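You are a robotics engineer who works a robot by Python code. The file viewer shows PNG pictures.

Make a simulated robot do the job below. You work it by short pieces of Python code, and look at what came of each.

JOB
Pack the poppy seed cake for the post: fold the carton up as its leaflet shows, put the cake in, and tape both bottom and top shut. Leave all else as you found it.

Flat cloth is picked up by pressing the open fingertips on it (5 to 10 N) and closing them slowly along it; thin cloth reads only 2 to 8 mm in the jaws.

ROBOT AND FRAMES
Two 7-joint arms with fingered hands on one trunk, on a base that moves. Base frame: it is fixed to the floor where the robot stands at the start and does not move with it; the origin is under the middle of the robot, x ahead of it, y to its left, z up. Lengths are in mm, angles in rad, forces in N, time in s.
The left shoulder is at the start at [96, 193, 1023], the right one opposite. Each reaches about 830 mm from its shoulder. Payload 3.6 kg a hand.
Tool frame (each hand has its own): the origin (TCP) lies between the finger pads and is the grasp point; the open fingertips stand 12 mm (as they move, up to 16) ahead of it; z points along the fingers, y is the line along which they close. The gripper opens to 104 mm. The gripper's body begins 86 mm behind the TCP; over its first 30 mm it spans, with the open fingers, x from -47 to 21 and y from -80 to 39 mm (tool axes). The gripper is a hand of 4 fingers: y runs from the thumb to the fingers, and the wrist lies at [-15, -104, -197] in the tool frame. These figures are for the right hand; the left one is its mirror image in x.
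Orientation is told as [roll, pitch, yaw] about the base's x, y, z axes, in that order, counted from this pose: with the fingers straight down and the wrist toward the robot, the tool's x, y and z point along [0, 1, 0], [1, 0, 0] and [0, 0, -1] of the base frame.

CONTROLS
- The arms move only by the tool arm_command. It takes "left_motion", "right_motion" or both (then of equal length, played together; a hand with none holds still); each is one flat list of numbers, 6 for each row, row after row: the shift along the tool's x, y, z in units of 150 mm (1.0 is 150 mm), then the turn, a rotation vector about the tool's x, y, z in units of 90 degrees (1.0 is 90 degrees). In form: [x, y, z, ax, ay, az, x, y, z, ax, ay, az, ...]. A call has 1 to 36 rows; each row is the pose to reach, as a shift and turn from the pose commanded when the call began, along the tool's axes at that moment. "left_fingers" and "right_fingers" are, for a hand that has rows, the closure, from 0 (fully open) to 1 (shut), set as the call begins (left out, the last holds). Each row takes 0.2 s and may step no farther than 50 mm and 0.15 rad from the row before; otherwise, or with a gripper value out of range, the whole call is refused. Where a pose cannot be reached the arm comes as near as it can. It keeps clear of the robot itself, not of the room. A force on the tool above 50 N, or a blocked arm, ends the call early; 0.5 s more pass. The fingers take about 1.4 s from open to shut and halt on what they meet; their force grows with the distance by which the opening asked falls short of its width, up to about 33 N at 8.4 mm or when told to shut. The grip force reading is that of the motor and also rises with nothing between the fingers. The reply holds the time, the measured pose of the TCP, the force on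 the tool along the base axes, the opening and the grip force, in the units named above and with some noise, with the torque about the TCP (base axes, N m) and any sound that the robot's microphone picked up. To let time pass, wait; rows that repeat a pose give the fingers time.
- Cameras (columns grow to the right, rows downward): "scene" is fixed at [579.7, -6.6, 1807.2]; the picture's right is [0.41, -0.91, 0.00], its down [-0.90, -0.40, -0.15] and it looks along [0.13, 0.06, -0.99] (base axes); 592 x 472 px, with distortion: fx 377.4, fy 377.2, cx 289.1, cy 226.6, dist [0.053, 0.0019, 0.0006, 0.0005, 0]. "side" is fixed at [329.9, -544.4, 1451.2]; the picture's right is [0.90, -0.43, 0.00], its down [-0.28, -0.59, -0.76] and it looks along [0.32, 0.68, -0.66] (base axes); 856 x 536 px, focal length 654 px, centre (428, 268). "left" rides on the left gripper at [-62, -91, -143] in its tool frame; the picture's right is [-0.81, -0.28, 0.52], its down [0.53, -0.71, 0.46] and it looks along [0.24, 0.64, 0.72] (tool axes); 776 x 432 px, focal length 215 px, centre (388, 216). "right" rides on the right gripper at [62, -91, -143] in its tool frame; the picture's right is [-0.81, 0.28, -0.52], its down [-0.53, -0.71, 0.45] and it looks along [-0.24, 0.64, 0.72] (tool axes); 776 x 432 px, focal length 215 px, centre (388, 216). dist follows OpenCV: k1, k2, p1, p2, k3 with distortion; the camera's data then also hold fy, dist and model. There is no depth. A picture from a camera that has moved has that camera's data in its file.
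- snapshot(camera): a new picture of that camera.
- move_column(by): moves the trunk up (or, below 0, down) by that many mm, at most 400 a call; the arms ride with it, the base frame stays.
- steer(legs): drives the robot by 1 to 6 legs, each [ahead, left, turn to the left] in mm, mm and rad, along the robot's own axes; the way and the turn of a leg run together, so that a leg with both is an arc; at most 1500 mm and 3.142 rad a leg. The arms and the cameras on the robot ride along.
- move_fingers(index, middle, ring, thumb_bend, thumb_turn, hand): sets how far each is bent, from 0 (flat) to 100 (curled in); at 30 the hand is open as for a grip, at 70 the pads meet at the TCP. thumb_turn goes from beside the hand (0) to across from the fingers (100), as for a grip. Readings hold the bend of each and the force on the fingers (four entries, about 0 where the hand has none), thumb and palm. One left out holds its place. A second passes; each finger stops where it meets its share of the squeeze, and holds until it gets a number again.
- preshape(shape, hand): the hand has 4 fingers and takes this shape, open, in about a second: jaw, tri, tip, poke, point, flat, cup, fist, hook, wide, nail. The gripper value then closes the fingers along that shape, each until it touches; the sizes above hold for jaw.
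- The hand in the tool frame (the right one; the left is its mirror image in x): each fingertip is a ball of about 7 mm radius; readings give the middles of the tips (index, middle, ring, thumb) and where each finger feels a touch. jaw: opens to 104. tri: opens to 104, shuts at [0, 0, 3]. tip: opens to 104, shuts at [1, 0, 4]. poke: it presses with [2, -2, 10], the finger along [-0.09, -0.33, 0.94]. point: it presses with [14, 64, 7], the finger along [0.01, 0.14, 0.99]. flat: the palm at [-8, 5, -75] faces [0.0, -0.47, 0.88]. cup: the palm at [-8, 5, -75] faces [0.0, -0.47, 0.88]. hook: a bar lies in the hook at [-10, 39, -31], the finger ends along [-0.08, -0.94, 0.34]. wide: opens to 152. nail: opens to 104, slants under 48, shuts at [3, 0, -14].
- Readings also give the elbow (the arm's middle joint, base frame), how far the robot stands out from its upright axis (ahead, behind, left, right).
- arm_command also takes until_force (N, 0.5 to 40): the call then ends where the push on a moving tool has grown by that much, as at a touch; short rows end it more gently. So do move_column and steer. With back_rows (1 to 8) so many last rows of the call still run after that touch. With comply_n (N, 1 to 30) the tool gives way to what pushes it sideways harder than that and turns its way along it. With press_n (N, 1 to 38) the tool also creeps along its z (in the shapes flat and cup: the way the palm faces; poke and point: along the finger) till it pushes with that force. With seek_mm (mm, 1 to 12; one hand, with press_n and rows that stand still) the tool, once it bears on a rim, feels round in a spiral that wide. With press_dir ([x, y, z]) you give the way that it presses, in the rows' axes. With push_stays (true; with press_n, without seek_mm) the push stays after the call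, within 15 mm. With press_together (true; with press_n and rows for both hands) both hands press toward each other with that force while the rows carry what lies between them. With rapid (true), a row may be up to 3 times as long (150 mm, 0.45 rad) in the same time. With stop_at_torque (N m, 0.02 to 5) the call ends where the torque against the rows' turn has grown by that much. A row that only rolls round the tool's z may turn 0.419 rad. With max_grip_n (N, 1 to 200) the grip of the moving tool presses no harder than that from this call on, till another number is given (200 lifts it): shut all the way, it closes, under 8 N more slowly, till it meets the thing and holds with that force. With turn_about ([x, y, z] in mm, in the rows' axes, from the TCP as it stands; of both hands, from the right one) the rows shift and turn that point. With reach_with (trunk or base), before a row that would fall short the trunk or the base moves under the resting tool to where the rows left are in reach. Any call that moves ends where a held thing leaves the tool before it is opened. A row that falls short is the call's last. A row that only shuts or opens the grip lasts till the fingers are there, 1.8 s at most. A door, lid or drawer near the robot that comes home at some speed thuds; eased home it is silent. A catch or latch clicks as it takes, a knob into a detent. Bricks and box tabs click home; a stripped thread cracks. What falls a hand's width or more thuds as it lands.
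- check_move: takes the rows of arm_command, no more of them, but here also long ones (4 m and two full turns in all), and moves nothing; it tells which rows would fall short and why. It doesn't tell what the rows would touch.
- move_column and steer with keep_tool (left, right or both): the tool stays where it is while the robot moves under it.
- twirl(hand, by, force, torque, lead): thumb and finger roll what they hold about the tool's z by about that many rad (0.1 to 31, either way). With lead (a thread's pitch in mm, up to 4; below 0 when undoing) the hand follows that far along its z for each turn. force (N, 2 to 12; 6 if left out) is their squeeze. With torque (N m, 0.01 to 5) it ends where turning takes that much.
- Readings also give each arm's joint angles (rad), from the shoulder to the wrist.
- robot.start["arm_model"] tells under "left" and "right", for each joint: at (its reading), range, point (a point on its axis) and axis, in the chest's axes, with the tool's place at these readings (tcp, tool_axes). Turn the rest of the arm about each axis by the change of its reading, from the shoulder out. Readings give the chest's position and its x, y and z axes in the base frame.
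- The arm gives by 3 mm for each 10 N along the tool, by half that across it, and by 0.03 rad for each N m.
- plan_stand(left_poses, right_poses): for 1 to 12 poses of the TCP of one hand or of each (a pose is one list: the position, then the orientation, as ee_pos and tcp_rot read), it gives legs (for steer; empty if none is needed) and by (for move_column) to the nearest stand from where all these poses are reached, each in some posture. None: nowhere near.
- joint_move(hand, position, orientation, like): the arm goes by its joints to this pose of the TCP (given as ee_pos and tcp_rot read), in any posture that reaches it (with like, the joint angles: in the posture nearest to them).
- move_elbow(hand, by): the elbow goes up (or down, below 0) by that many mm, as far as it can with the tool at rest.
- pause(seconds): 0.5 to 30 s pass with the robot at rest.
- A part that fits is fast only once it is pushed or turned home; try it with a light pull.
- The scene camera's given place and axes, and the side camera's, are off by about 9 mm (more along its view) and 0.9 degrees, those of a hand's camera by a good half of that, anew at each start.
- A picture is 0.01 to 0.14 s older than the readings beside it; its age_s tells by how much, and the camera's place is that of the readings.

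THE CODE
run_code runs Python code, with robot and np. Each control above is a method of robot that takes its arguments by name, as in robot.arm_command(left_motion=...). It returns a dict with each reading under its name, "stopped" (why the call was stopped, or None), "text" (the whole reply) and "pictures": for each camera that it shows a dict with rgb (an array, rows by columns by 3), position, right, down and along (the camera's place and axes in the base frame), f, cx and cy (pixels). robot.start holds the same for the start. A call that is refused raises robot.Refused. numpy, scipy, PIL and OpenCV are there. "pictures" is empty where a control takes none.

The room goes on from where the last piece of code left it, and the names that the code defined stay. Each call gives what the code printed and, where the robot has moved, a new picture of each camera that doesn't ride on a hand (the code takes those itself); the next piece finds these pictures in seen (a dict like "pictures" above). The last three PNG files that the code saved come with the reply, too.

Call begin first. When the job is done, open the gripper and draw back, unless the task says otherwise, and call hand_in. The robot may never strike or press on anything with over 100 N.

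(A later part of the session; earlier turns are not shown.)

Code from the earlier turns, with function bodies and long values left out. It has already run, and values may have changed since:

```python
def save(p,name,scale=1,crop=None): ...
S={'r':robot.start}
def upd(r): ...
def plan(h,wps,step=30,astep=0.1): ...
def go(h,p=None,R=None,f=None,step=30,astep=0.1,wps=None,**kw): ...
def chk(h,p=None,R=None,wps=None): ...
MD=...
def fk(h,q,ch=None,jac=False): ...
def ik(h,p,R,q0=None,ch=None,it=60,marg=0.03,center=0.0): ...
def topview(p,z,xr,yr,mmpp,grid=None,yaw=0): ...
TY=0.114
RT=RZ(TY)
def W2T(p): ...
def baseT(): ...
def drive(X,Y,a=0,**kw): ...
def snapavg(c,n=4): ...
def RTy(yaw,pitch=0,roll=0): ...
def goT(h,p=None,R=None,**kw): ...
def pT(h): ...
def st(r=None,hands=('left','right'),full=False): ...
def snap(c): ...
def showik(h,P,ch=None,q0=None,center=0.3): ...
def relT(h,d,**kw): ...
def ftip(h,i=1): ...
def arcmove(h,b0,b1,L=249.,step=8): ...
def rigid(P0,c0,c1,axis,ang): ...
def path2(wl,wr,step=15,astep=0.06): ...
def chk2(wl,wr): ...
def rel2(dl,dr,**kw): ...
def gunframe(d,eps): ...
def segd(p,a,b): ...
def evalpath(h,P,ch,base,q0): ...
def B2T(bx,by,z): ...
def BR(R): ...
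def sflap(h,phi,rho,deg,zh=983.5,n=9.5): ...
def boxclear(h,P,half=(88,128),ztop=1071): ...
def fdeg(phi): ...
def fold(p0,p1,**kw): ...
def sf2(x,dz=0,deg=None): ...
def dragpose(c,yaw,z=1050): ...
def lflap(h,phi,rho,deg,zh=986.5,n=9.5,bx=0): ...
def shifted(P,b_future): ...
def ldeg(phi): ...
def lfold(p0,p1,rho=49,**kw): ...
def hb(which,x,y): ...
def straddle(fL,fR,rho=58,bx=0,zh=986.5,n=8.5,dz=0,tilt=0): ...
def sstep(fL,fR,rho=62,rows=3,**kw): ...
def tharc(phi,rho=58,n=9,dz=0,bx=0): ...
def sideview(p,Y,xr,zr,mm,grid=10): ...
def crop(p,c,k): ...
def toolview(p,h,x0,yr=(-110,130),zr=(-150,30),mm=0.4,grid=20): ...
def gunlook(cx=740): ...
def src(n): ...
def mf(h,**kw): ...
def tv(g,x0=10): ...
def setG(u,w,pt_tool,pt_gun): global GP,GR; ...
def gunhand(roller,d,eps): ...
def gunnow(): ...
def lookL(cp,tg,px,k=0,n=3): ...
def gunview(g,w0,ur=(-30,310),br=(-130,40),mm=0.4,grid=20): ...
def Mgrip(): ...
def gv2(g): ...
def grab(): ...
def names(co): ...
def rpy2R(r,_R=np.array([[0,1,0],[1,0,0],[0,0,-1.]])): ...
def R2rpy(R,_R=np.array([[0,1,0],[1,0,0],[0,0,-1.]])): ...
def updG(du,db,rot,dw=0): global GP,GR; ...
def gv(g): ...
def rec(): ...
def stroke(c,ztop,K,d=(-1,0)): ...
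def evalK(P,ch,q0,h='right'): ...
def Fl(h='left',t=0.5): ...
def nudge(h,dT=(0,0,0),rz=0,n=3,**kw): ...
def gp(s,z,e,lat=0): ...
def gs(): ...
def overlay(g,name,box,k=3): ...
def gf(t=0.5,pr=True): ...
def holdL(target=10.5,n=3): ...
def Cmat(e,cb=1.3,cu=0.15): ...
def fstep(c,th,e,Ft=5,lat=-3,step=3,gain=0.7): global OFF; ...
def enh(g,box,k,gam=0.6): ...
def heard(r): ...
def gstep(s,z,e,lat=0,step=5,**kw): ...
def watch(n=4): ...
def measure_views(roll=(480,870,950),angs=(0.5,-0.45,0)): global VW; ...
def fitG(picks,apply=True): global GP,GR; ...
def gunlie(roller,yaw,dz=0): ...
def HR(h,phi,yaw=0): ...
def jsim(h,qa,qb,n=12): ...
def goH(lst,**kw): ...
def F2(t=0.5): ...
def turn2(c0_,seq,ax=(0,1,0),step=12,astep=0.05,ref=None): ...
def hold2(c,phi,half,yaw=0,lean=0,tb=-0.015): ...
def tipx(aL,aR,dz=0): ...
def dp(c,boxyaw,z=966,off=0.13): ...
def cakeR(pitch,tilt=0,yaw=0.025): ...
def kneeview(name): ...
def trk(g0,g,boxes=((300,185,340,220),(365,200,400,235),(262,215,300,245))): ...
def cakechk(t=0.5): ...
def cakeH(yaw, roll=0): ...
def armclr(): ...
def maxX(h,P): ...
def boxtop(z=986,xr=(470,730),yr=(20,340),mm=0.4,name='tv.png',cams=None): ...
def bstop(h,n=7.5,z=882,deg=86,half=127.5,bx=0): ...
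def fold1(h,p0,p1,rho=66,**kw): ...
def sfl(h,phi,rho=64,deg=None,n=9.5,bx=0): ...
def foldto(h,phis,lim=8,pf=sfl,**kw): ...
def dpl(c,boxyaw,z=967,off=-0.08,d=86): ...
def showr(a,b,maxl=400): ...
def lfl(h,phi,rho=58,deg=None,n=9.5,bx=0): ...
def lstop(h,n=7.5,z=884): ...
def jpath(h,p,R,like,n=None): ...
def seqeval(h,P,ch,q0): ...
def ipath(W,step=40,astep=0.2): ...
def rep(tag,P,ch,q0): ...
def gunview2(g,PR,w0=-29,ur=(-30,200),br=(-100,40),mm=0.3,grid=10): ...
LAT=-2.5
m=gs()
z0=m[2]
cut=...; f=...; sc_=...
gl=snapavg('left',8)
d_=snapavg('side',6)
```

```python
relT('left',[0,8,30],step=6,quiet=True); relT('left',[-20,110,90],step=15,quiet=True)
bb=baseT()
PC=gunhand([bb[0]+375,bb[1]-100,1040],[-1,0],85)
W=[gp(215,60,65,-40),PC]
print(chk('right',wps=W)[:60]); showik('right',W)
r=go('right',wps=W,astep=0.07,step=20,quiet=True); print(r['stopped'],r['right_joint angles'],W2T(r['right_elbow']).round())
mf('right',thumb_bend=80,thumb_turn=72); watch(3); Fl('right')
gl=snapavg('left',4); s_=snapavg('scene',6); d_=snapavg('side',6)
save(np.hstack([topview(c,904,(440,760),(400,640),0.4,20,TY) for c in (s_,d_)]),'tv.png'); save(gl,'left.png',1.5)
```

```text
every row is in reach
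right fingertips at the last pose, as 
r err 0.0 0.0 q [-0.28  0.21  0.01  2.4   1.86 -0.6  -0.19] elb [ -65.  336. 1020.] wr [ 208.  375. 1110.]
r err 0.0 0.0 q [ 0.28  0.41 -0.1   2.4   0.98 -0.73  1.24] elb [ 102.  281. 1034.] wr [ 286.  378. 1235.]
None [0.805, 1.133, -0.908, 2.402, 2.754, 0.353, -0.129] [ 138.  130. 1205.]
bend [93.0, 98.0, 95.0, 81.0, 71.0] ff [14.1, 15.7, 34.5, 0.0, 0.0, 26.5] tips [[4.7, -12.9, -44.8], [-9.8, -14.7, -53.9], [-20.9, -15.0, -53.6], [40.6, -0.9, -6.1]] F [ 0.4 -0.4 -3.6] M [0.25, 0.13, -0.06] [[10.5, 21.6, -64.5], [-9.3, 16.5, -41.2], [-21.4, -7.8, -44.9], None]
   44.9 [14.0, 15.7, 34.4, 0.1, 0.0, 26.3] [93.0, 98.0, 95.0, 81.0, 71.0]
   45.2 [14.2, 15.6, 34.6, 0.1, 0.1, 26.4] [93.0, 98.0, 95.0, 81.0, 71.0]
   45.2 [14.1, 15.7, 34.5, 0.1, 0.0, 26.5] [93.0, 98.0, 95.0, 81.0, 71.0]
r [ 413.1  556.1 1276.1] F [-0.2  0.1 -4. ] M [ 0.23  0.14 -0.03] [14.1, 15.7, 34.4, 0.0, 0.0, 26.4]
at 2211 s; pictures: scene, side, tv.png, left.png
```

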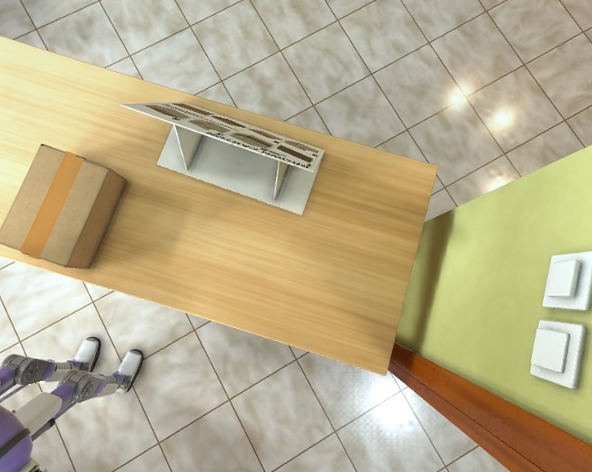

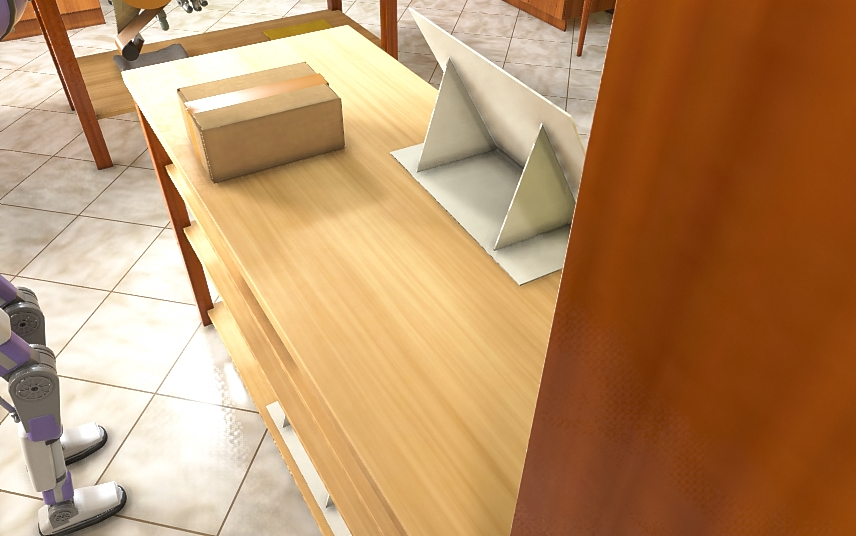

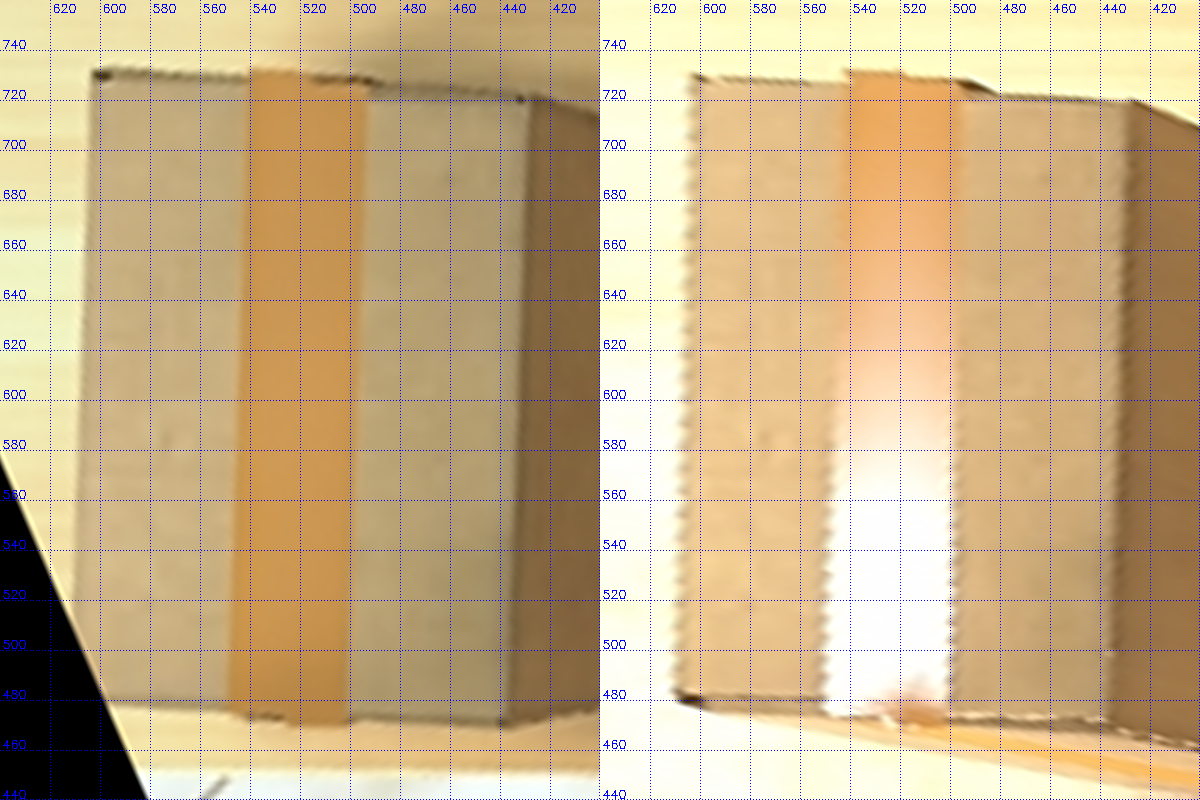

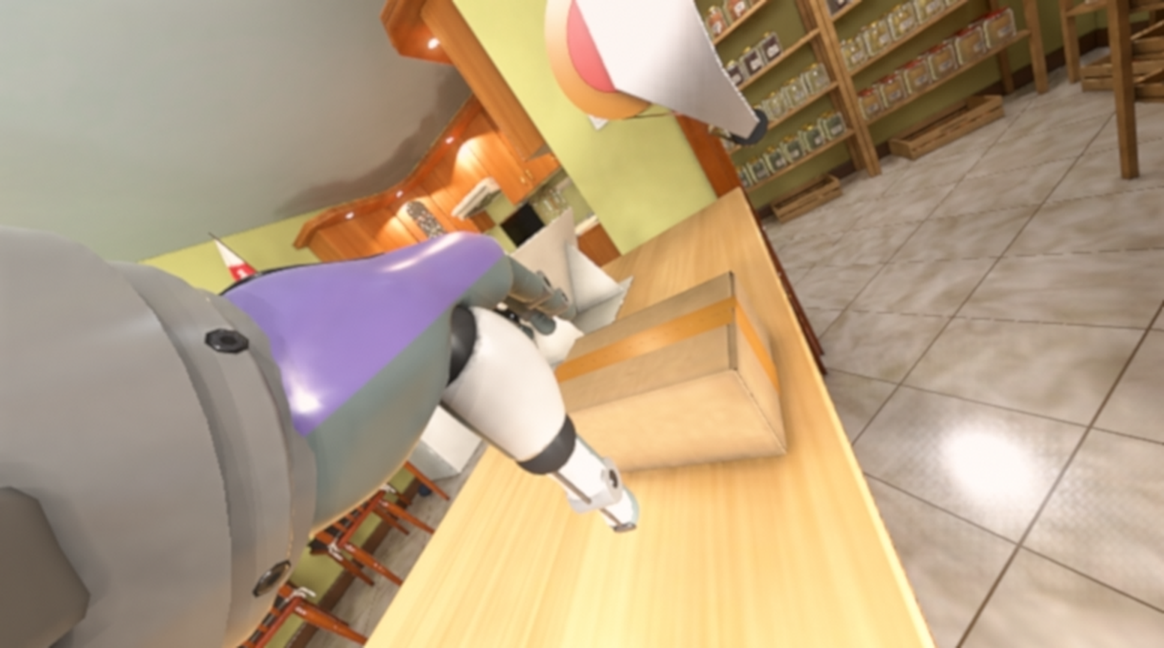

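```python
r=upd(robot.pause(seconds=0.5)); st(full=True)
print(gunnow()); print(GP,GR)
print(r['robot stands out'] if 'robot stands out' in r else [k for k in r.keys()])
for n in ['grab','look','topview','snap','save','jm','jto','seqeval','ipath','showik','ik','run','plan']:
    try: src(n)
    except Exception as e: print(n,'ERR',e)
```

```text
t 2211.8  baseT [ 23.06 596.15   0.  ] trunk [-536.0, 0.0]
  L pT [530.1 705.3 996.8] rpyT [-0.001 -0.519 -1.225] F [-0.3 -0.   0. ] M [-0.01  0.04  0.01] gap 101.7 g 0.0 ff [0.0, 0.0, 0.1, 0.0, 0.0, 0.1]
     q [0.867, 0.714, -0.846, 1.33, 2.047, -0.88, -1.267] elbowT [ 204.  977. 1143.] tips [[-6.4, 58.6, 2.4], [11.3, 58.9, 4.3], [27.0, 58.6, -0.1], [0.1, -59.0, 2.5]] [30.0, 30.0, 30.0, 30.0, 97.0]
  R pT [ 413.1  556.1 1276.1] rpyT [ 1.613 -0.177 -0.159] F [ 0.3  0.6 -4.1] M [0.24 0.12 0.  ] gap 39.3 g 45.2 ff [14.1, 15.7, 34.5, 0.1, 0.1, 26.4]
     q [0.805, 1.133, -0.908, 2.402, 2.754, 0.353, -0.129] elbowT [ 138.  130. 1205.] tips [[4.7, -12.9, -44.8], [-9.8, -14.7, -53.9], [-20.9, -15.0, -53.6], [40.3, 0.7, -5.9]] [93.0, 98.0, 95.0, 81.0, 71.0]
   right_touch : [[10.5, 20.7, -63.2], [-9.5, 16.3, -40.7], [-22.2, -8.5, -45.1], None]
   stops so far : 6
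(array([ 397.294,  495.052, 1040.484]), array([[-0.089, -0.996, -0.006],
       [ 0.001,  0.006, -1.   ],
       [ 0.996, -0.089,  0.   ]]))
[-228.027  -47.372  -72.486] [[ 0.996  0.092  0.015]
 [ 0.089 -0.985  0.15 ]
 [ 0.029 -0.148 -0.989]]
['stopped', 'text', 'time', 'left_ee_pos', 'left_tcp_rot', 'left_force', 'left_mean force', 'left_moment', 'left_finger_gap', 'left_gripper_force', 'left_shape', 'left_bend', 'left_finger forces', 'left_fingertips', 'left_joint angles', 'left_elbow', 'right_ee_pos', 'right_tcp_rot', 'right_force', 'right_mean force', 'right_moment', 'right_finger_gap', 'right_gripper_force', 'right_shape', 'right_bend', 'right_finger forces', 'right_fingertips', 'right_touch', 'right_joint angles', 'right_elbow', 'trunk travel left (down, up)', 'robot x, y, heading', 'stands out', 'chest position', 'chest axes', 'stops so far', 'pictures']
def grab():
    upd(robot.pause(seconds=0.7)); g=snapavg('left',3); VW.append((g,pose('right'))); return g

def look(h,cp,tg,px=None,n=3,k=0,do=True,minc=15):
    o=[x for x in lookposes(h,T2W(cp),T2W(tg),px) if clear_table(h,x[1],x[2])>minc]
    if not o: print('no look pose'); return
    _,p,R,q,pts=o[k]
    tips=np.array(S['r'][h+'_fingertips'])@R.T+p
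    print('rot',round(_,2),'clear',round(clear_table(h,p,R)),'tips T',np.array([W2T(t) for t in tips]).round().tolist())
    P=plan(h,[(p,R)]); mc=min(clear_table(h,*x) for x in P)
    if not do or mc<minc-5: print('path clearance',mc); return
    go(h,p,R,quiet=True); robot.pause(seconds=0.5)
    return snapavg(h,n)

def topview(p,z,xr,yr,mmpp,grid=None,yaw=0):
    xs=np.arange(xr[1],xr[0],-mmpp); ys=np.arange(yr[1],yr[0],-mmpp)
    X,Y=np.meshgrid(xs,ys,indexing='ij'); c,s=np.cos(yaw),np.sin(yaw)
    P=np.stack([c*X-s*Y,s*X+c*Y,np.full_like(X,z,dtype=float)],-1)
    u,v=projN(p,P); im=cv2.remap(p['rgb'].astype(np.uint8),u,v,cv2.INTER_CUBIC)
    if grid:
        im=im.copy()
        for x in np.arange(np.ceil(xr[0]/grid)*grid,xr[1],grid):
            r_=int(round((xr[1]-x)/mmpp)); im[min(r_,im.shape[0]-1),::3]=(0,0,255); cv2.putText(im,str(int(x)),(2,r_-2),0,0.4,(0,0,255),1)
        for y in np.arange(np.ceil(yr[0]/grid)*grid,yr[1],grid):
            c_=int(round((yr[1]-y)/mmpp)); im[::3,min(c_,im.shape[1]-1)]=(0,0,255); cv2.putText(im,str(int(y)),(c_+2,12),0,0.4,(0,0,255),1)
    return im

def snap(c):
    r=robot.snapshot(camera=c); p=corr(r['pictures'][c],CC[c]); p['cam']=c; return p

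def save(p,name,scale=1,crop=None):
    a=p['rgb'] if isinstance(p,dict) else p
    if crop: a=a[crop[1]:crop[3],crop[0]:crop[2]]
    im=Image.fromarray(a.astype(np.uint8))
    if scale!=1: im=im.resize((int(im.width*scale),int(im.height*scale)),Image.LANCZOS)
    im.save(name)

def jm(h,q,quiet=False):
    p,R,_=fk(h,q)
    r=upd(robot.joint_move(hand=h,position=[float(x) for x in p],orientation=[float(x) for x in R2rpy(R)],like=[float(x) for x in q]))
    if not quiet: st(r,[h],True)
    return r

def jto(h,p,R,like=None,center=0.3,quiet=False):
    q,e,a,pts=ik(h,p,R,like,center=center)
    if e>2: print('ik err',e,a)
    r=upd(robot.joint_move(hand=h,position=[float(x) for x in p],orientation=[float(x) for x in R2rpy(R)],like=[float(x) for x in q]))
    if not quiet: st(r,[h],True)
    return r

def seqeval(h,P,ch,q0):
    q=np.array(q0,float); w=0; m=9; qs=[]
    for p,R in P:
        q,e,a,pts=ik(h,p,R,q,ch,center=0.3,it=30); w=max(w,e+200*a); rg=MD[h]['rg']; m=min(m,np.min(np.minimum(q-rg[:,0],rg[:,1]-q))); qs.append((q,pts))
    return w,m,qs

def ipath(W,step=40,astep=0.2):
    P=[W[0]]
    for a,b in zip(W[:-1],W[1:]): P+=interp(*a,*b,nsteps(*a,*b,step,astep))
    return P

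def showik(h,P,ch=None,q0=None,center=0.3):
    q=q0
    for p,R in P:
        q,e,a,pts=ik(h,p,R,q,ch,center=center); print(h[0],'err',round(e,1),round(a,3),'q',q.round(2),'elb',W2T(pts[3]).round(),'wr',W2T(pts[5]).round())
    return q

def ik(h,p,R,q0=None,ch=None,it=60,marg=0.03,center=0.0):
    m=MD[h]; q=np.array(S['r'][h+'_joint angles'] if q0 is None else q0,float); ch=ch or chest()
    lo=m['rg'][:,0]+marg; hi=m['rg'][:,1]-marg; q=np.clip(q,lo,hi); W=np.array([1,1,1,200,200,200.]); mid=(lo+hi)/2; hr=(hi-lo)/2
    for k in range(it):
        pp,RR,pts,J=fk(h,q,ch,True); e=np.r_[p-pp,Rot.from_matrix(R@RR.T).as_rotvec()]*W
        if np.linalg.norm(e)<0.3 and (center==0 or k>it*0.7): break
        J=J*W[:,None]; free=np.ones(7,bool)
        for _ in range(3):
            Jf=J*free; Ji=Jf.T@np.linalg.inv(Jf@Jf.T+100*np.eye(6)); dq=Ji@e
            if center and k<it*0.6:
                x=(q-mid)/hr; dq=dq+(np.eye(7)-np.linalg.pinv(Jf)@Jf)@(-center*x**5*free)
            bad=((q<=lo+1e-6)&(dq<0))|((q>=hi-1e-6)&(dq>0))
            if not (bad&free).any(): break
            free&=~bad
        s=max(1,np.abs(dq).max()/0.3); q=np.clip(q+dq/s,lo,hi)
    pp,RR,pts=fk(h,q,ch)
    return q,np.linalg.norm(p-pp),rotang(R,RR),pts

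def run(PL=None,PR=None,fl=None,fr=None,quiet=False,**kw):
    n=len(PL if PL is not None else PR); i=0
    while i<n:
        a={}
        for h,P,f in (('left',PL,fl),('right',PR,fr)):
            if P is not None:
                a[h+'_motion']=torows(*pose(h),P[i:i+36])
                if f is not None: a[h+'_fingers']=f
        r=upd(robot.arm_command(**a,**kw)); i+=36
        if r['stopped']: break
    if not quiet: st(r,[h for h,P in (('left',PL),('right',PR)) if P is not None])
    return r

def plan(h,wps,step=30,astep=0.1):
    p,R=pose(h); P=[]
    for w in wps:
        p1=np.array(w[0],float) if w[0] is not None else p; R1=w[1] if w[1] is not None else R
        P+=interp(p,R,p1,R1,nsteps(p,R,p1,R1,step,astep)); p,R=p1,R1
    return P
at 2212 s; pictures: scene, side
```

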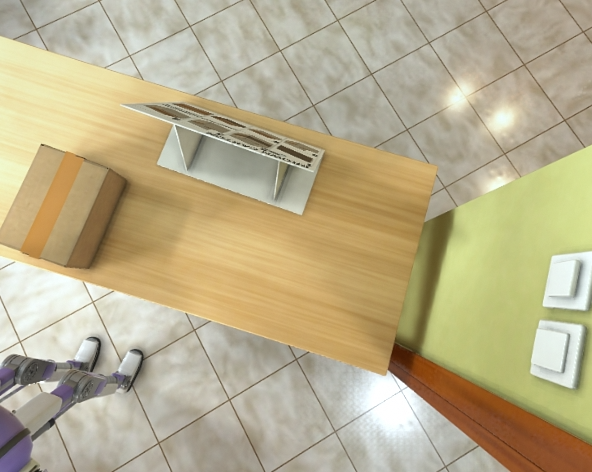

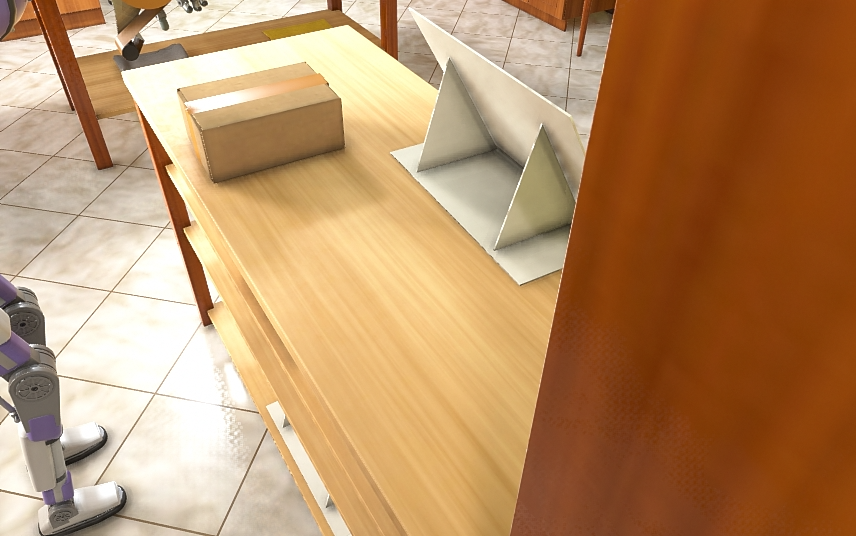

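```python
print(S['r']['stands out'])
b=baseT()
goT('left',[b[0]+480,b[1]+130,1100],None,quiet=True)
goT('left',[b[0]+340,b[1]+200,1120],None)
print(S['r']['stands out']); st(full=True)
```

```text
[562.0, 260.0, 456.0, 535.0]
t 2214.8  baseT [ 23.06 596.15   0.  ] trunk [-536.0, 0.0]
  L pT [ 364.7  794.6 1121. ] rpyT [ 0.001 -0.519 -1.223] F [ 0.4  0.7 -0.8] M [-0.02  0.02 -0.01] gap 102.0 g 0.1 ff [0.1, 0.0, 0.0, 0.0, 0.0, 0.1]
   right_touch : [[9.7, 21.8, -64.3], [-11.0, 16.2, -41.1], [-21.1, -8.2, -44.6], None]
   stops so far : 6
[424.0, 260.0, 569.0, 535.0]
t 2214.8  baseT [ 23.06 596.15   0.  ] trunk [-536.0, 0.0]
  L pT [ 364.7  794.6 1121. ] rpyT [ 0.001 -0.519 -1.223] F [ 0.4  0.7 -0.8] M [-0.02  0.02 -0.01] gap 102.0 g 0.1 ff [0.1, 0.0, 0.0, 0.0, 0.0, 0.1]
     q [0.517, 1.501, -0.611, 2.066, 2.534, -0.707, -1.318] elbowT [  56. 1100. 1291.] tips [[-6.4, 58.6, 2.4], [11.3, 58.9, 4.3], [27.0, 58.6, -0.1], [-0.4, -59.6, 1.9]] [30.0, 30.0, 30.0, 30.0, 97.0]
  R pT [ 413.   555.9 1275.9] rpyT [ 1.613 -0.177 -0.159] F [-0.6 -0.2 -4.6] M [0.26 0.12 0.  ] gap 39.3 g 45.4 ff [13.8, 15.6, 34.4, 0.0, 0.1, 26.2]
     q [0.801, 1.131, -0.908, 2.398, 2.751, 0.351, -0.127] elbowT [ 139.  131. 1204.] tips [[4.7, -12.9, -44.8], [-9.8, -14.7, -53.9], [-20.9, -15.0, -53.6], [40.3, 0.7, -5.9]] [93.0, 98.0, 95.0, 81.0, 71.0]
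   right_touch : [[9.7, 21.8, -64.3], [-11.0, 16.2, -41.1], [-21.1, -8.2, -44.6], None]
   stops so far : 6
at 2215 s; pictures: scene, side
```

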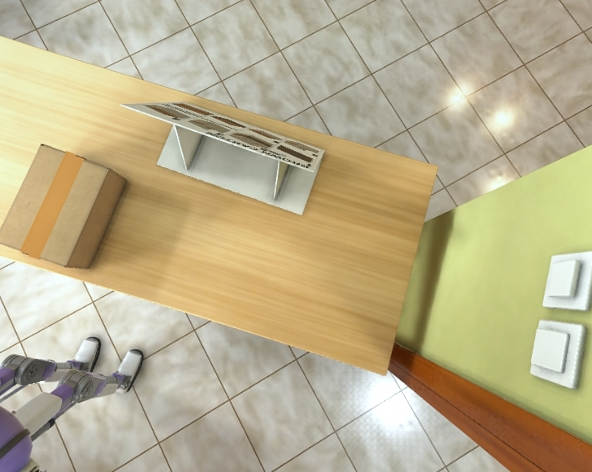

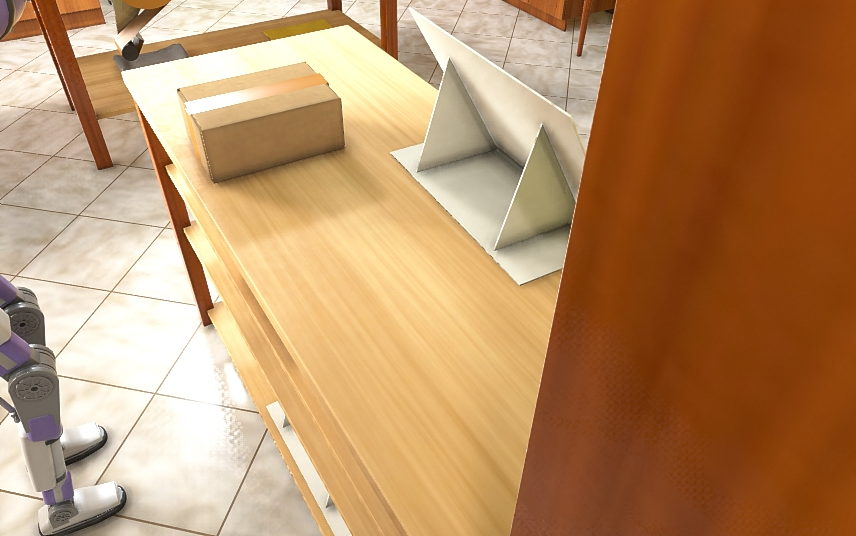

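```python
r=upd(robot.move_elbow(hand='left',by=-330)); st(r,['left'],True); print(r['stands out'])
r=drive(-100,600,0); st(r,['right'])
b=baseT()
# lying pose relative to base (heading 0): gun u axis to the left (+Yt)
pL,RL=gunlie((b[0]+400,b[1]-280),np.pi/2,dz=330)
print(W2T(pL), R2rpy(RT.T@RL))
P=plan('right',[(pL,RL)],30,0.1)
q=showik('right',P)
```

```text
t 2217.3  baseT [ 23.06 596.15   0.  ] trunk [-536.0, 0.0]
  L pT [ 364.3  795.1 1121. ] rpyT [-0.001 -0.521 -1.224] F [ 0.3  0.5 -0.6] M [-0.02 -0.01 -0.03] gap 102.0 g 0.1 ff [0.1, 0.0, 0.0, 0.0, 0.0, 0.1]
     q [0.344, 0.4, 0.419, 2.068, 1.6, -1.791, -0.745] elbowT [ 112.  919. 1042.] tips [[-6.4, 58.6, 2.4], [11.3, 58.9, 4.3], [27.0, 58.6, -0.1], [-0.4, -59.6, 1.9]] [30.0, 30.0, 30.0, 30.0, 97.0]
   left hand out of reach, approached as far as the arm can : row 1
   right_touch : [[10.0, 20.5, -64.1], [-9.2, 15.0, -40.2], [-22.1, -7.7, -45.1], None]
   stops so far : 6
[424.0, 260.0, 456.0, 535.0]
drive None [-97.867 593.988   0.004]
t 2218.9  baseT [-97.87 593.99   0.  ] trunk [-537.0, 0.0]
  R pT [ 288.7  558.6 1276.9] rpyT [ 1.609 -0.176 -0.158] F [-0.2 -0.3 -4.2] M [ 0.27  0.13 -0.06] gap 39.4 g 45.2 ff [14.0, 15.7, 34.9, 0.0, 0.1, 25.7]
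   right_touch : [[10.7, 19.4, -64.0], [-9.5, 16.3, -41.4], [-21.7, -8.3, -45.1], None]
   stops so far : 6
[ 338.554  547.304 1097.913] [ 0.015 -0.15   0.09 ]
r err 0.0 0.0 q [ 1.61  1.22 -1.77  2.4   2.44  0.48  0.31] elb [  35.  122. 1297.] wr [ 162.  377. 1244.]
r err 0.0 0.0 q [ 1.79  1.21 -1.94  2.4   2.54  0.47  0.21] elb [  38.  123. 1317.] wr [ 165.  375. 1251.]
r err 0.0 0.0 q [ 1.95  1.18 -2.1   2.39  2.65  0.47  0.11] elb [  43.  126. 1337.] wr [ 167.  376. 1258.]
r err 0.0 0.0 q [ 2.11  1.13 -2.25  2.39  2.74  0.48  0.04] elb [  49.  132. 1360.] wr [ 170.  378. 1265.]
r err 0.0 0.0 q [ 2.25  1.06 -2.39  2.39  2.8   0.5  -0.01] elb [  56.  142. 1386.] wr [ 172.  382. 1272.]
r err 0.0 0.0 q [ 2.38  0.96 -2.53  2.38  2.83  0.52  0.01] elb [  65.  159. 1419.] wr [ 175.  387. 1278.]
r err 3.2 0.046 q [ 2.36  0.93 -2.54  2.36  2.83  0.52 -0.05] elb [  73.  166. 1420.] wr [ 181.  389. 1272.]
r err 6.5 0.096 q [ 2.34  0.9  -2.54  2.33  2.83  0.52 -0.1 ] elb [  80.  171. 1419.] wr [ 187.  391. 1265.]
r err 9.7 0.147 q [ 2.31  0.88 -2.54  2.31  2.83  0.53 -0.16] elb [  88.  176. 1417.] wr [ 191.  394. 1257.]
r err 12.8 0.198 q [ 2.28  0.86 -2.54  2.29  2.83  0.55 -0.23] elb [  95.  181. 1415.] wr [ 195.  396. 1249.]
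r err 15.8 0.25 q [ 2.24  0.83 -2.54  2.27  2.83  0.57 -0.29] elb [ 102.  186. 1411.] wr [ 197.  399. 1240.]
r err 18.8 0.302 q [ 2.21  0.82 -2.54  2.26  2.83  0.61 -0.36] elb [ 109.  190. 1406.] wr [ 197.  402. 1229.]
r err 21.9 0.353 q [ 2.17  0.8  -2.54  2.26  2.83  0.67 -0.44] elb [ 116.  194. 1400.] wr [ 195.  405. 1218.]
r err 25.3 0.402 q [ 2.13  0.78 -2.54  2.26  2.83  0.74 -0.52] elb [ 123.  199. 1393.] wr [ 190.  409. 1207.]
r err 28.9 0.449 q [ 2.09  0.76 -2.54  2.27  2.83  0.83 -0.61] elb [ 129.  203. 1385.] wr [ 184.  414. 1195.]
r err 33.0 0.493 q [ 2.05  0.74 -2.54  2.27  2.83  0.92 -0.7 ] elb [ 136.  209. 1377.] wr [ 177.  419. 1182.]
at 2219 s; pictures: scene, side
```

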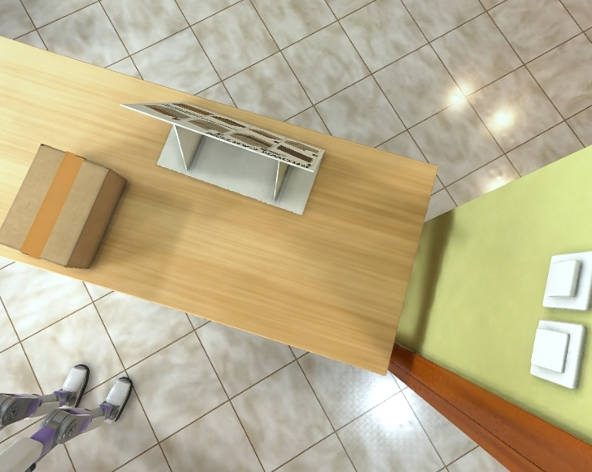

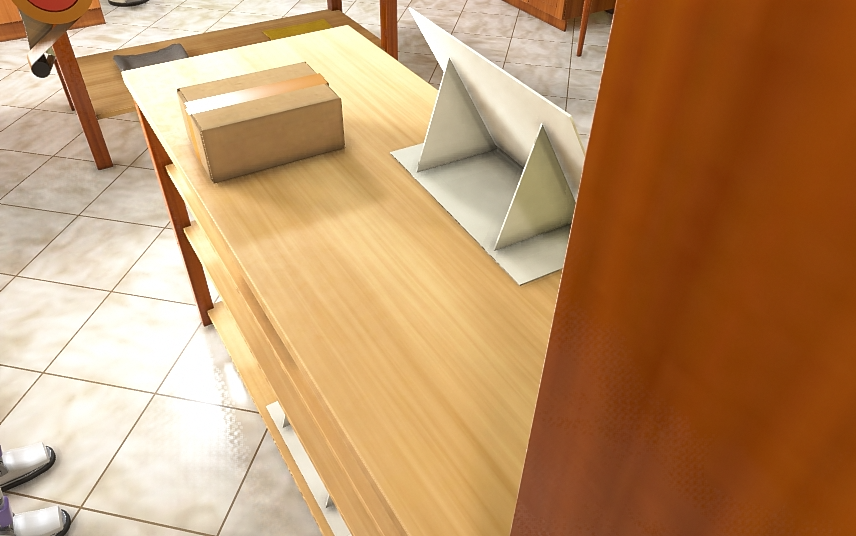

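```python
print(MD['right']['rg'])
pL,RL=gunlie((b[0]+430,b[1]-300),np.pi/2,dz=200)
for seed in ([0.4,0.5,0,1.8,1.6,-1.0,0.3],[0.5,0.6,-0.3,1.8,2.2,-0.6,0.0],[0.4,0.4,0.3,1.8,1.0,-1.2,0.5]):
    q,e,a,pts=ik('right',pL,RL,seed,center=0.3); print(q.round(2),round(e,1),W2T(pts[3]).round())
q0=np.array(S['r']['right_joint angles'])
q1,e,a,pts=ik('right',pL,RL,[0.5,0.6,-0.3,1.8,2.2,-0.6,0.0],center=0.3)
for t in np.linspace(0,1,9):
    p,R,pts=fk('right',q0+(q1-q0)*t); print(round(t,2),W2T(p).round(),'roller',W2T(p+R@GP).round(),'elb',W2T(pts[3]).round(),np.round(R2rpy(RT.T@R),2))
print(pT('left'))
```

```text
[[-1.152  2.967]
 [-0.401  2.566]
 [-2.566  2.566]
 [ 0.035  2.513]
 [-2.862  2.862]
 [-2.007  2.007]
 [-3.002  3.002]]
[ 0.6   0.45 -0.77  1.94  0.14 -1.35  0.79] 0.0 [  55.  288. 1067.]
[ 0.8   0.58 -1.03  1.94  0.22 -1.31  1.03] 0.0 [  85.  255. 1110.]
[ 0.51  0.35 -0.63  1.94  0.08 -1.37  0.65] 0.0 [  37.  315. 1047.]
0.0 [ 289.  559. 1277.] roller [ 272.  497. 1041.] elb [  13.  132. 1208.] [ 1.61 -0.17 -0.16]
0.12 [ 261.  590. 1272.] roller [ 293.  517. 1041.] elb [  25.  144. 1193.] [ 1.56 -0.33  0.03]
0.25 [ 237.  618. 1240.] roller [ 306.  523. 1027.] elb [  35.  156. 1179.] [ 1.41 -0.42  0.25]
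0.38 [ 224.  636. 1188.] roller [ 319.  511. 1002.] elb [  46.  170. 1166.] [ 1.18 -0.42  0.45]
0.5 [ 228.  641. 1125.] roller [336. 479. 978.] elb [  55.  185. 1153.] [ 0.93 -0.34  0.58]
0.62 [ 250.  632. 1063.] roller [353. 433. 966.] elb [  64.  201. 1141.] [ 0.69 -0.22  0.6 ]
0.75 [ 286.  607. 1010.] roller [363. 379. 972.] elb [  72.  218. 1130.] [ 0.45 -0.12  0.51]
0.88 [328. 571. 977.] roller [358. 329. 995.] elb [  79.  236. 1119.] [ 0.22 -0.09  0.33]
1.0 [369. 527. 968.] roller [ 332.  294. 1029.] elb [  85.  255. 1110.] [ 0.02 -0.15  0.09]
[ 241.188  797.541 1121.9  ]
at 2219 s; pictures: none, as the robot has not moved
```

```python
b=baseT()
goT('left',[b[0]+330,b[1]+310,1080],RTy(0,-0.3,-0.3) if False else RT@rpy2R([0,-0.3,-0.3]),quiet=True); st(hands=['left'],full=True)
mf('right',thumb_bend=100,thumb_turn=72)
W=jpath('right',pL,RL,[0.6,0.45,-0.77,1.94,0.14,-1.35,0.79])
print(len(W), pT('left'))
go('right',wps=W,step=25,astep=0.07); st(full=True); print(S['r']['stands out'])
g=snap('left'); save(g,'a.png'); g=snap('right'); save(g,'b.png')
```

```text
t 2221.4  baseT [-98.26 594.03   0.  ] trunk [-537.0, 0.0]
  L pT [ 233.4  903.4 1079.8] rpyT [ 0.    -0.3   -0.297] F [-0.  -0.3  0. ] M [0.01 0.01 0.04] gap 102.0 g 0.1 ff [0.0, 0.0, 0.0, 0.0, 0.0, 0.1]
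     q [0.012, 0.37, 0.628, 2.421, 0.958, -1.569, -0.272] elbowT [-110.  921. 1029.] tips [[-6.4, 58.6, 2.4], [11.3, 58.9, 4.3], [27.0, 58.6, -0.1], [-0.4, -59.6, 1.9]] [30.0, 30.0, 30.0, 30.0, 97.0]
   right_touch : [[9.6, 19.2, -64.2], [-10.6, 15.6, -40.9], [-23.1, -7.9, -45.9], None]
   stops so far : 6
bend [93.0, 98.0, 95.0, 95.0, 79.0] ff [16.1, 17.2, 33.1, 0.0, 24.0, 35.4] tips [[4.7, -11.7, -44.7], [-9.8, -14.7, -53.9], [-20.9, -13.4, -54.3], [25.8, 24.8, -22.3]] F [ 0.5 -0.6 -3.9] M [0.26, 0.15, -0.01] [[10.5, 20.7, -64.9], [-9.7, 16.3, -41.6], [-22.2, -7.5, -45.4], [20.4, -4.6, -44.0]]
12 [ 233.824  903.768 1079.6  ]
t 2233.2  baseT [-98.26 594.03   0.  ] trunk [-537.0, 0.0]
  R pT [369.1 526.9 967.8] rpyT [ 0.017 -0.148  0.086] F [-0.6  0.4 -4.5] M [0.51 0.09 0.01] gap 34.2 g 61.5 ff [16.3, 17.4, 36.2, 0.0, 22.6, 29.4]
   right_touch : [[10.5, 21.8, -65.8], [-10.0, 16.7, -40.7], [-22.0, -6.9, -45.5], [20.5, -3.8, -43.6]]
   stops so far : 6
t 2233.2  baseT [-98.26 594.03   0.  ] trunk [-537.0, 0.0]
  L pT [ 233.9  903.7 1079.6] rpyT [-0.    -0.3   -0.299] F [-1.1 -0.2 -0.7] M [ 0.01 -0.   -0.02] gap 102.0 g 0.1 ff [0.0, 0.0, 0.1, 0.1, 0.1, 0.1]
     q [0.01, 0.37, 0.627, 2.417, 0.958, -1.567, -0.276] elbowT [-107.  918. 1027.] tips [[-6.4, 58.6, 2.4], [11.3, 58.9, 4.3], [27.0, 58.6, -0.1], [-0.4, -59.6, 1.9]] [30.0, 30.0, 30.0, 30.0, 97.0]
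  R pT [369.1 526.9 967.8] rpyT [ 0.017 -0.148  0.086] F [-0.6  0.4 -4.5] M [0.51 0.09 0.01] gap 34.2 g 61.5 ff [16.3, 17.4, 36.2, 0.0, 22.6, 29.4]
     q [0.784, 0.578, -1.014, 1.941, 0.222, -1.318, 1.012] elbowT [  85.  258. 1108.] tips [[4.7, -11.7, -44.7], [-9.8, -14.7, -53.9], [-21.0, -13.3, -53.8], [25.8, 26.1, -22.0]] [93.0, 98.0, 95.0, 96.0, 79.0]
   right_touch : [[10.5, 21.8, -65.8], [-10.0, 16.7, -40.7], [-22.0, -6.9, -45.5], [20.5, -3.8, -43.6]]
   stops so far : 6
[503.0, 260.0, 434.0, 415.0]
at 2233 s; pictures: scene, side, a.png, b.png
```

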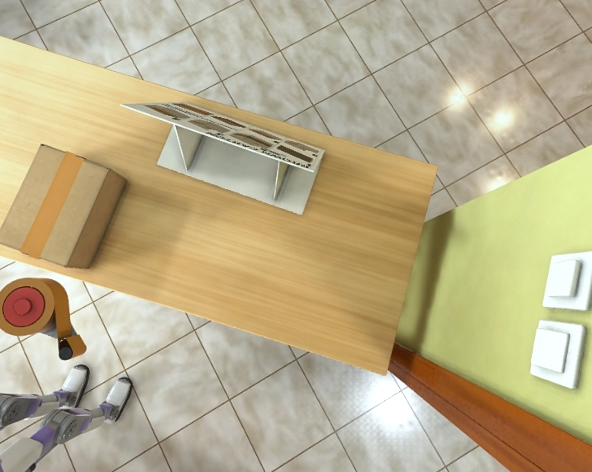

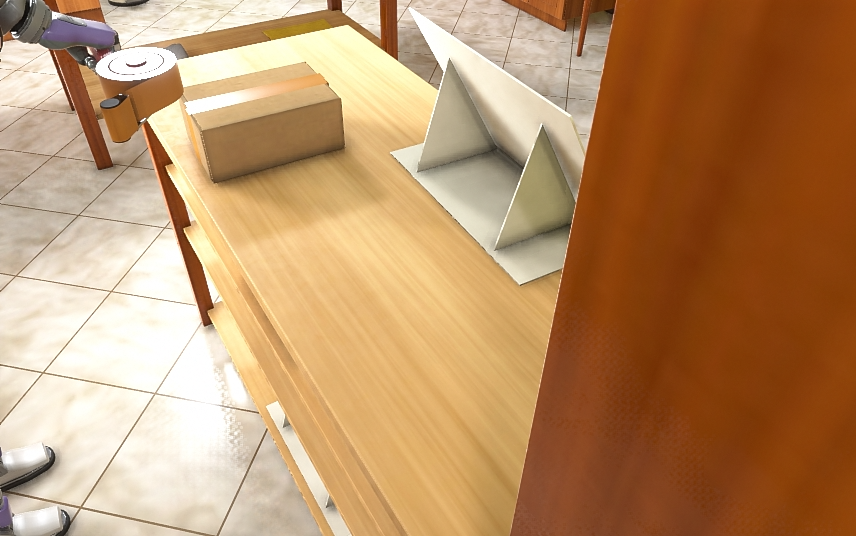

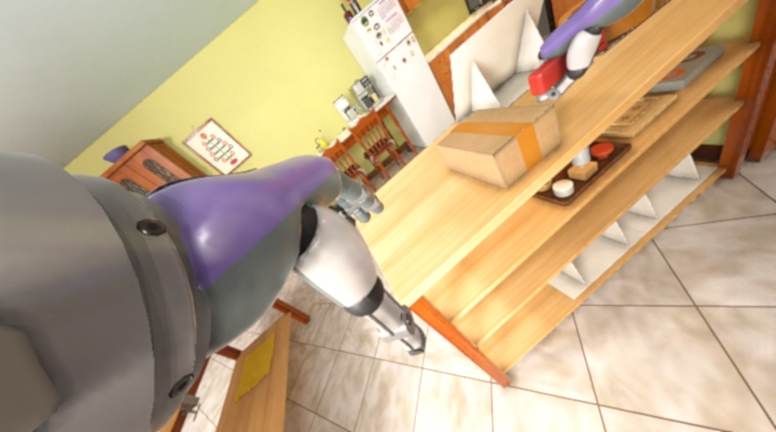

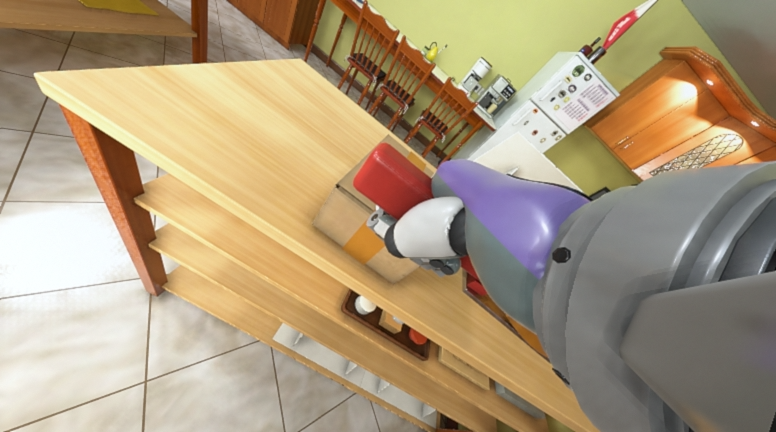

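```python
print(gunnow())
gs=snapavg('scene',3); gd=snapavg('side',3)
a=topview(gs,1029+26,(230,480),(230,520),0.6,20,TY); b_=topview(gd,1029+26,(230,480),(230,520),0.6,20,TY)
save(np.hstack([a,b_]),'a.png')
r=drive(-100,1000,0); st(r,['right'])
if not r['stopped']:
    r=drive(-100,1400,0); st(r,['right'])
g=snap('right'); save(g,'b.png'); g=snap('left'); save(g,'c.png')
```

```text
(array([ 332.066,  293.658, 1028.664]), array([[ 0.003, -1.   ,  0.002],
       [ 1.   ,  0.003, -0.001],
       [ 0.001,  0.002,  1.   ]]))
drive None [-105.727 1004.447    0.009]
t 2237.6  baseT [-105.73 1004.45    0.01] trunk [-537.0, -1.0]
  R pT [365.2 938.  968.9] rpyT [ 0.016 -0.149  0.093] F [-0.1  0.3 -3.7] M [0.48 0.11 0.05] gap 34.2 g 60.8 ff [16.2, 17.4, 36.2, 0.0, 22.7, 29.6]
   right_touch : [[11.9, 21.5, -64.4], [-9.6, 15.9, -41.6], [-22.2, -7.3, -44.5], [20.3, -3.8, -43.8]]
   stops so far : 6
drive None [-104.619 1405.323    0.002]
t 2242.0  baseT [-104.62 1405.32    0.  ] trunk [-537.0, -1.0]
  R pT [ 370.1 1334.1  967.9] rpyT [ 0.014 -0.149  0.082] F [-0.1  0.9 -4.7] M [ 0.48  0.07 -0.03] gap 34.2 g 60.7 ff [16.4, 17.3, 36.3, 0.1, 22.6, 29.6]
   right_touch : [[11.4, 20.4, -66.1], [-9.7, 16.0, -40.4], [-22.6, -7.1, -45.4], [19.9, -3.9, -44.2]]
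   stops so far : 6
at 2242 s; pictures: scene, side, a.png, b.png, c.png
```

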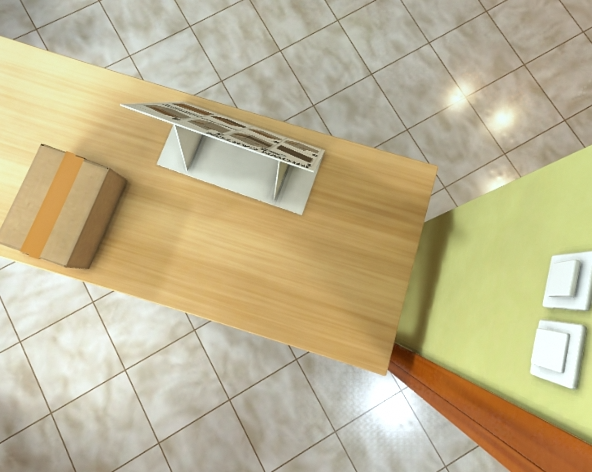

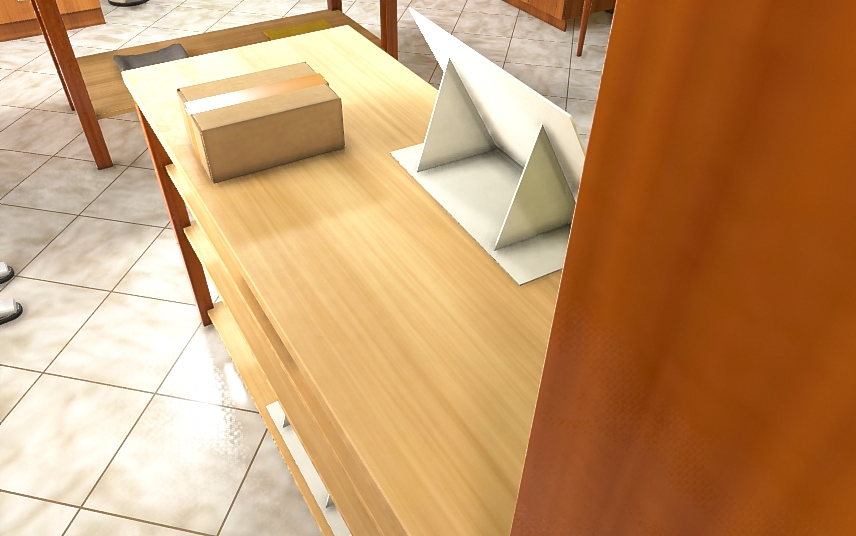

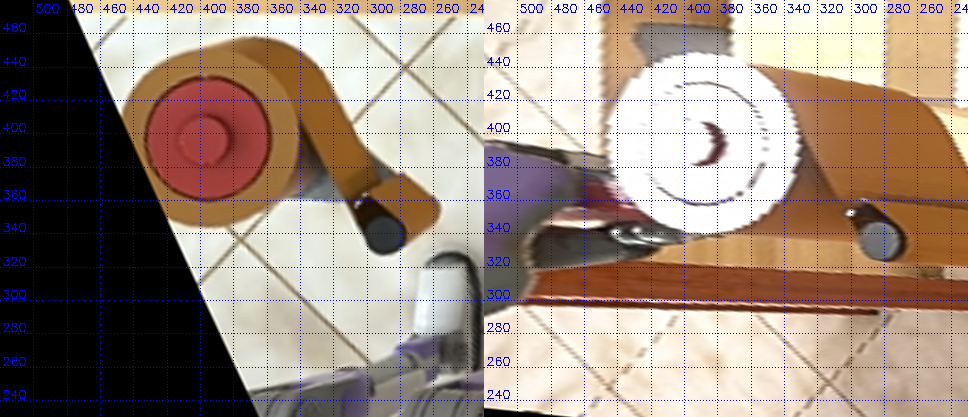

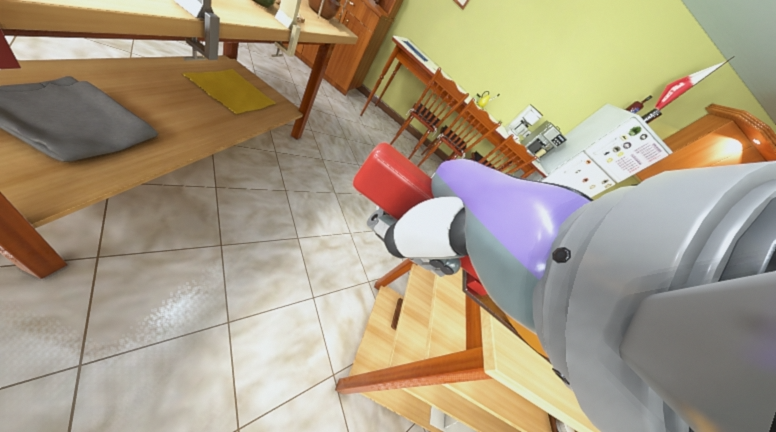

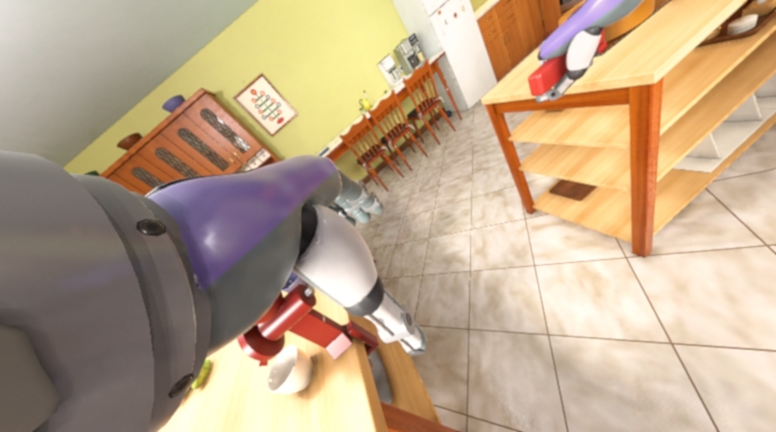

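```python
r=drive(baseT()[0],baseT()[1],-np.pi/2); st(r,['right'])
if not r['stopped']:
    r=drive(500,1400,-np.pi/2); st(r,['right'])
if not r['stopped']:
    r=drive(1014,1400,-np.pi/2); st(r)
g=snap('right'); save(g,'b.png'); g=snap('left'); save(g,'c.png')
```

```text
drive None [ -95.354 1405.369   -1.573]
t 2246.2  baseT [ -95.35 1405.37   -1.57] trunk [-537.0, -1.0]
  R pT [-175.9  934.7  968.9] rpyT [ 0.013 -0.149 -1.49 ] F [ 1.4 -0.9 -4.3] M [ 0.07 -0.49 -0.01] gap 34.2 g 60.1 ff [16.0, 16.4, 35.8, 0.1, 22.3, 29.3]
   right_touch : [[10.9, 21.8, -65.9], [-9.7, 15.9, -41.1], [-22.4, -6.9, -44.9], [20.0, -3.8, -43.6]]
   stops so far : 6
drive None [ 490.264 1397.603   -1.586]
t 2252.0  baseT [ 490.26 1397.6    -1.59] trunk [-537.0, -1.0]
  R pT [412.4 925.8 968. ] rpyT [ 0.013 -0.148 -1.502] F [-0.5 -0.2 -3.2] M [ 0.09 -0.5   0.  ] gap 34.2 g 60.4 ff [16.0, 16.4, 35.9, 0.0, 22.3, 29.4]
   right_touch : [[11.4, 22.6, -65.5], [-9.4, 15.7, -41.2], [-23.2, -6.7, -44.6], [20.4, -3.0, -43.9]]
   stops so far : 6
drive None [1013.001 1396.231   -1.571]
t 2257.3  baseT [1013.   1396.23   -1.57] trunk [-537.0, -1.0]
  L pT [1317.3 1059.9 1078.3] rpyT [-0.002 -0.301 -1.875] F [-0.1 -0.1  0. ] M [-0.02 -0.01  0.01] gap 102.0 g 0.1 ff [0.1, 0.1, 0.0, 0.1, 0.1, 0.1]
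  R pT [939.5 926.7 968.9] rpyT [ 0.011 -0.149 -1.488] F [ 0.8  0.2 -4.5] M [ 0.11 -0.45  0.01] gap 34.2 g 59.9 ff [16.0, 16.5, 36.0, 0.0, 22.3, 29.6]
   right_touch : [[10.9, 21.5, -66.2], [-10.0, 16.0, -41.0], [-23.2, -7.0, -45.4], [19.7, -3.4, -44.2]]
   stops so far : 6
at 2257 s; pictures: scene, side, b.png, c.png
```

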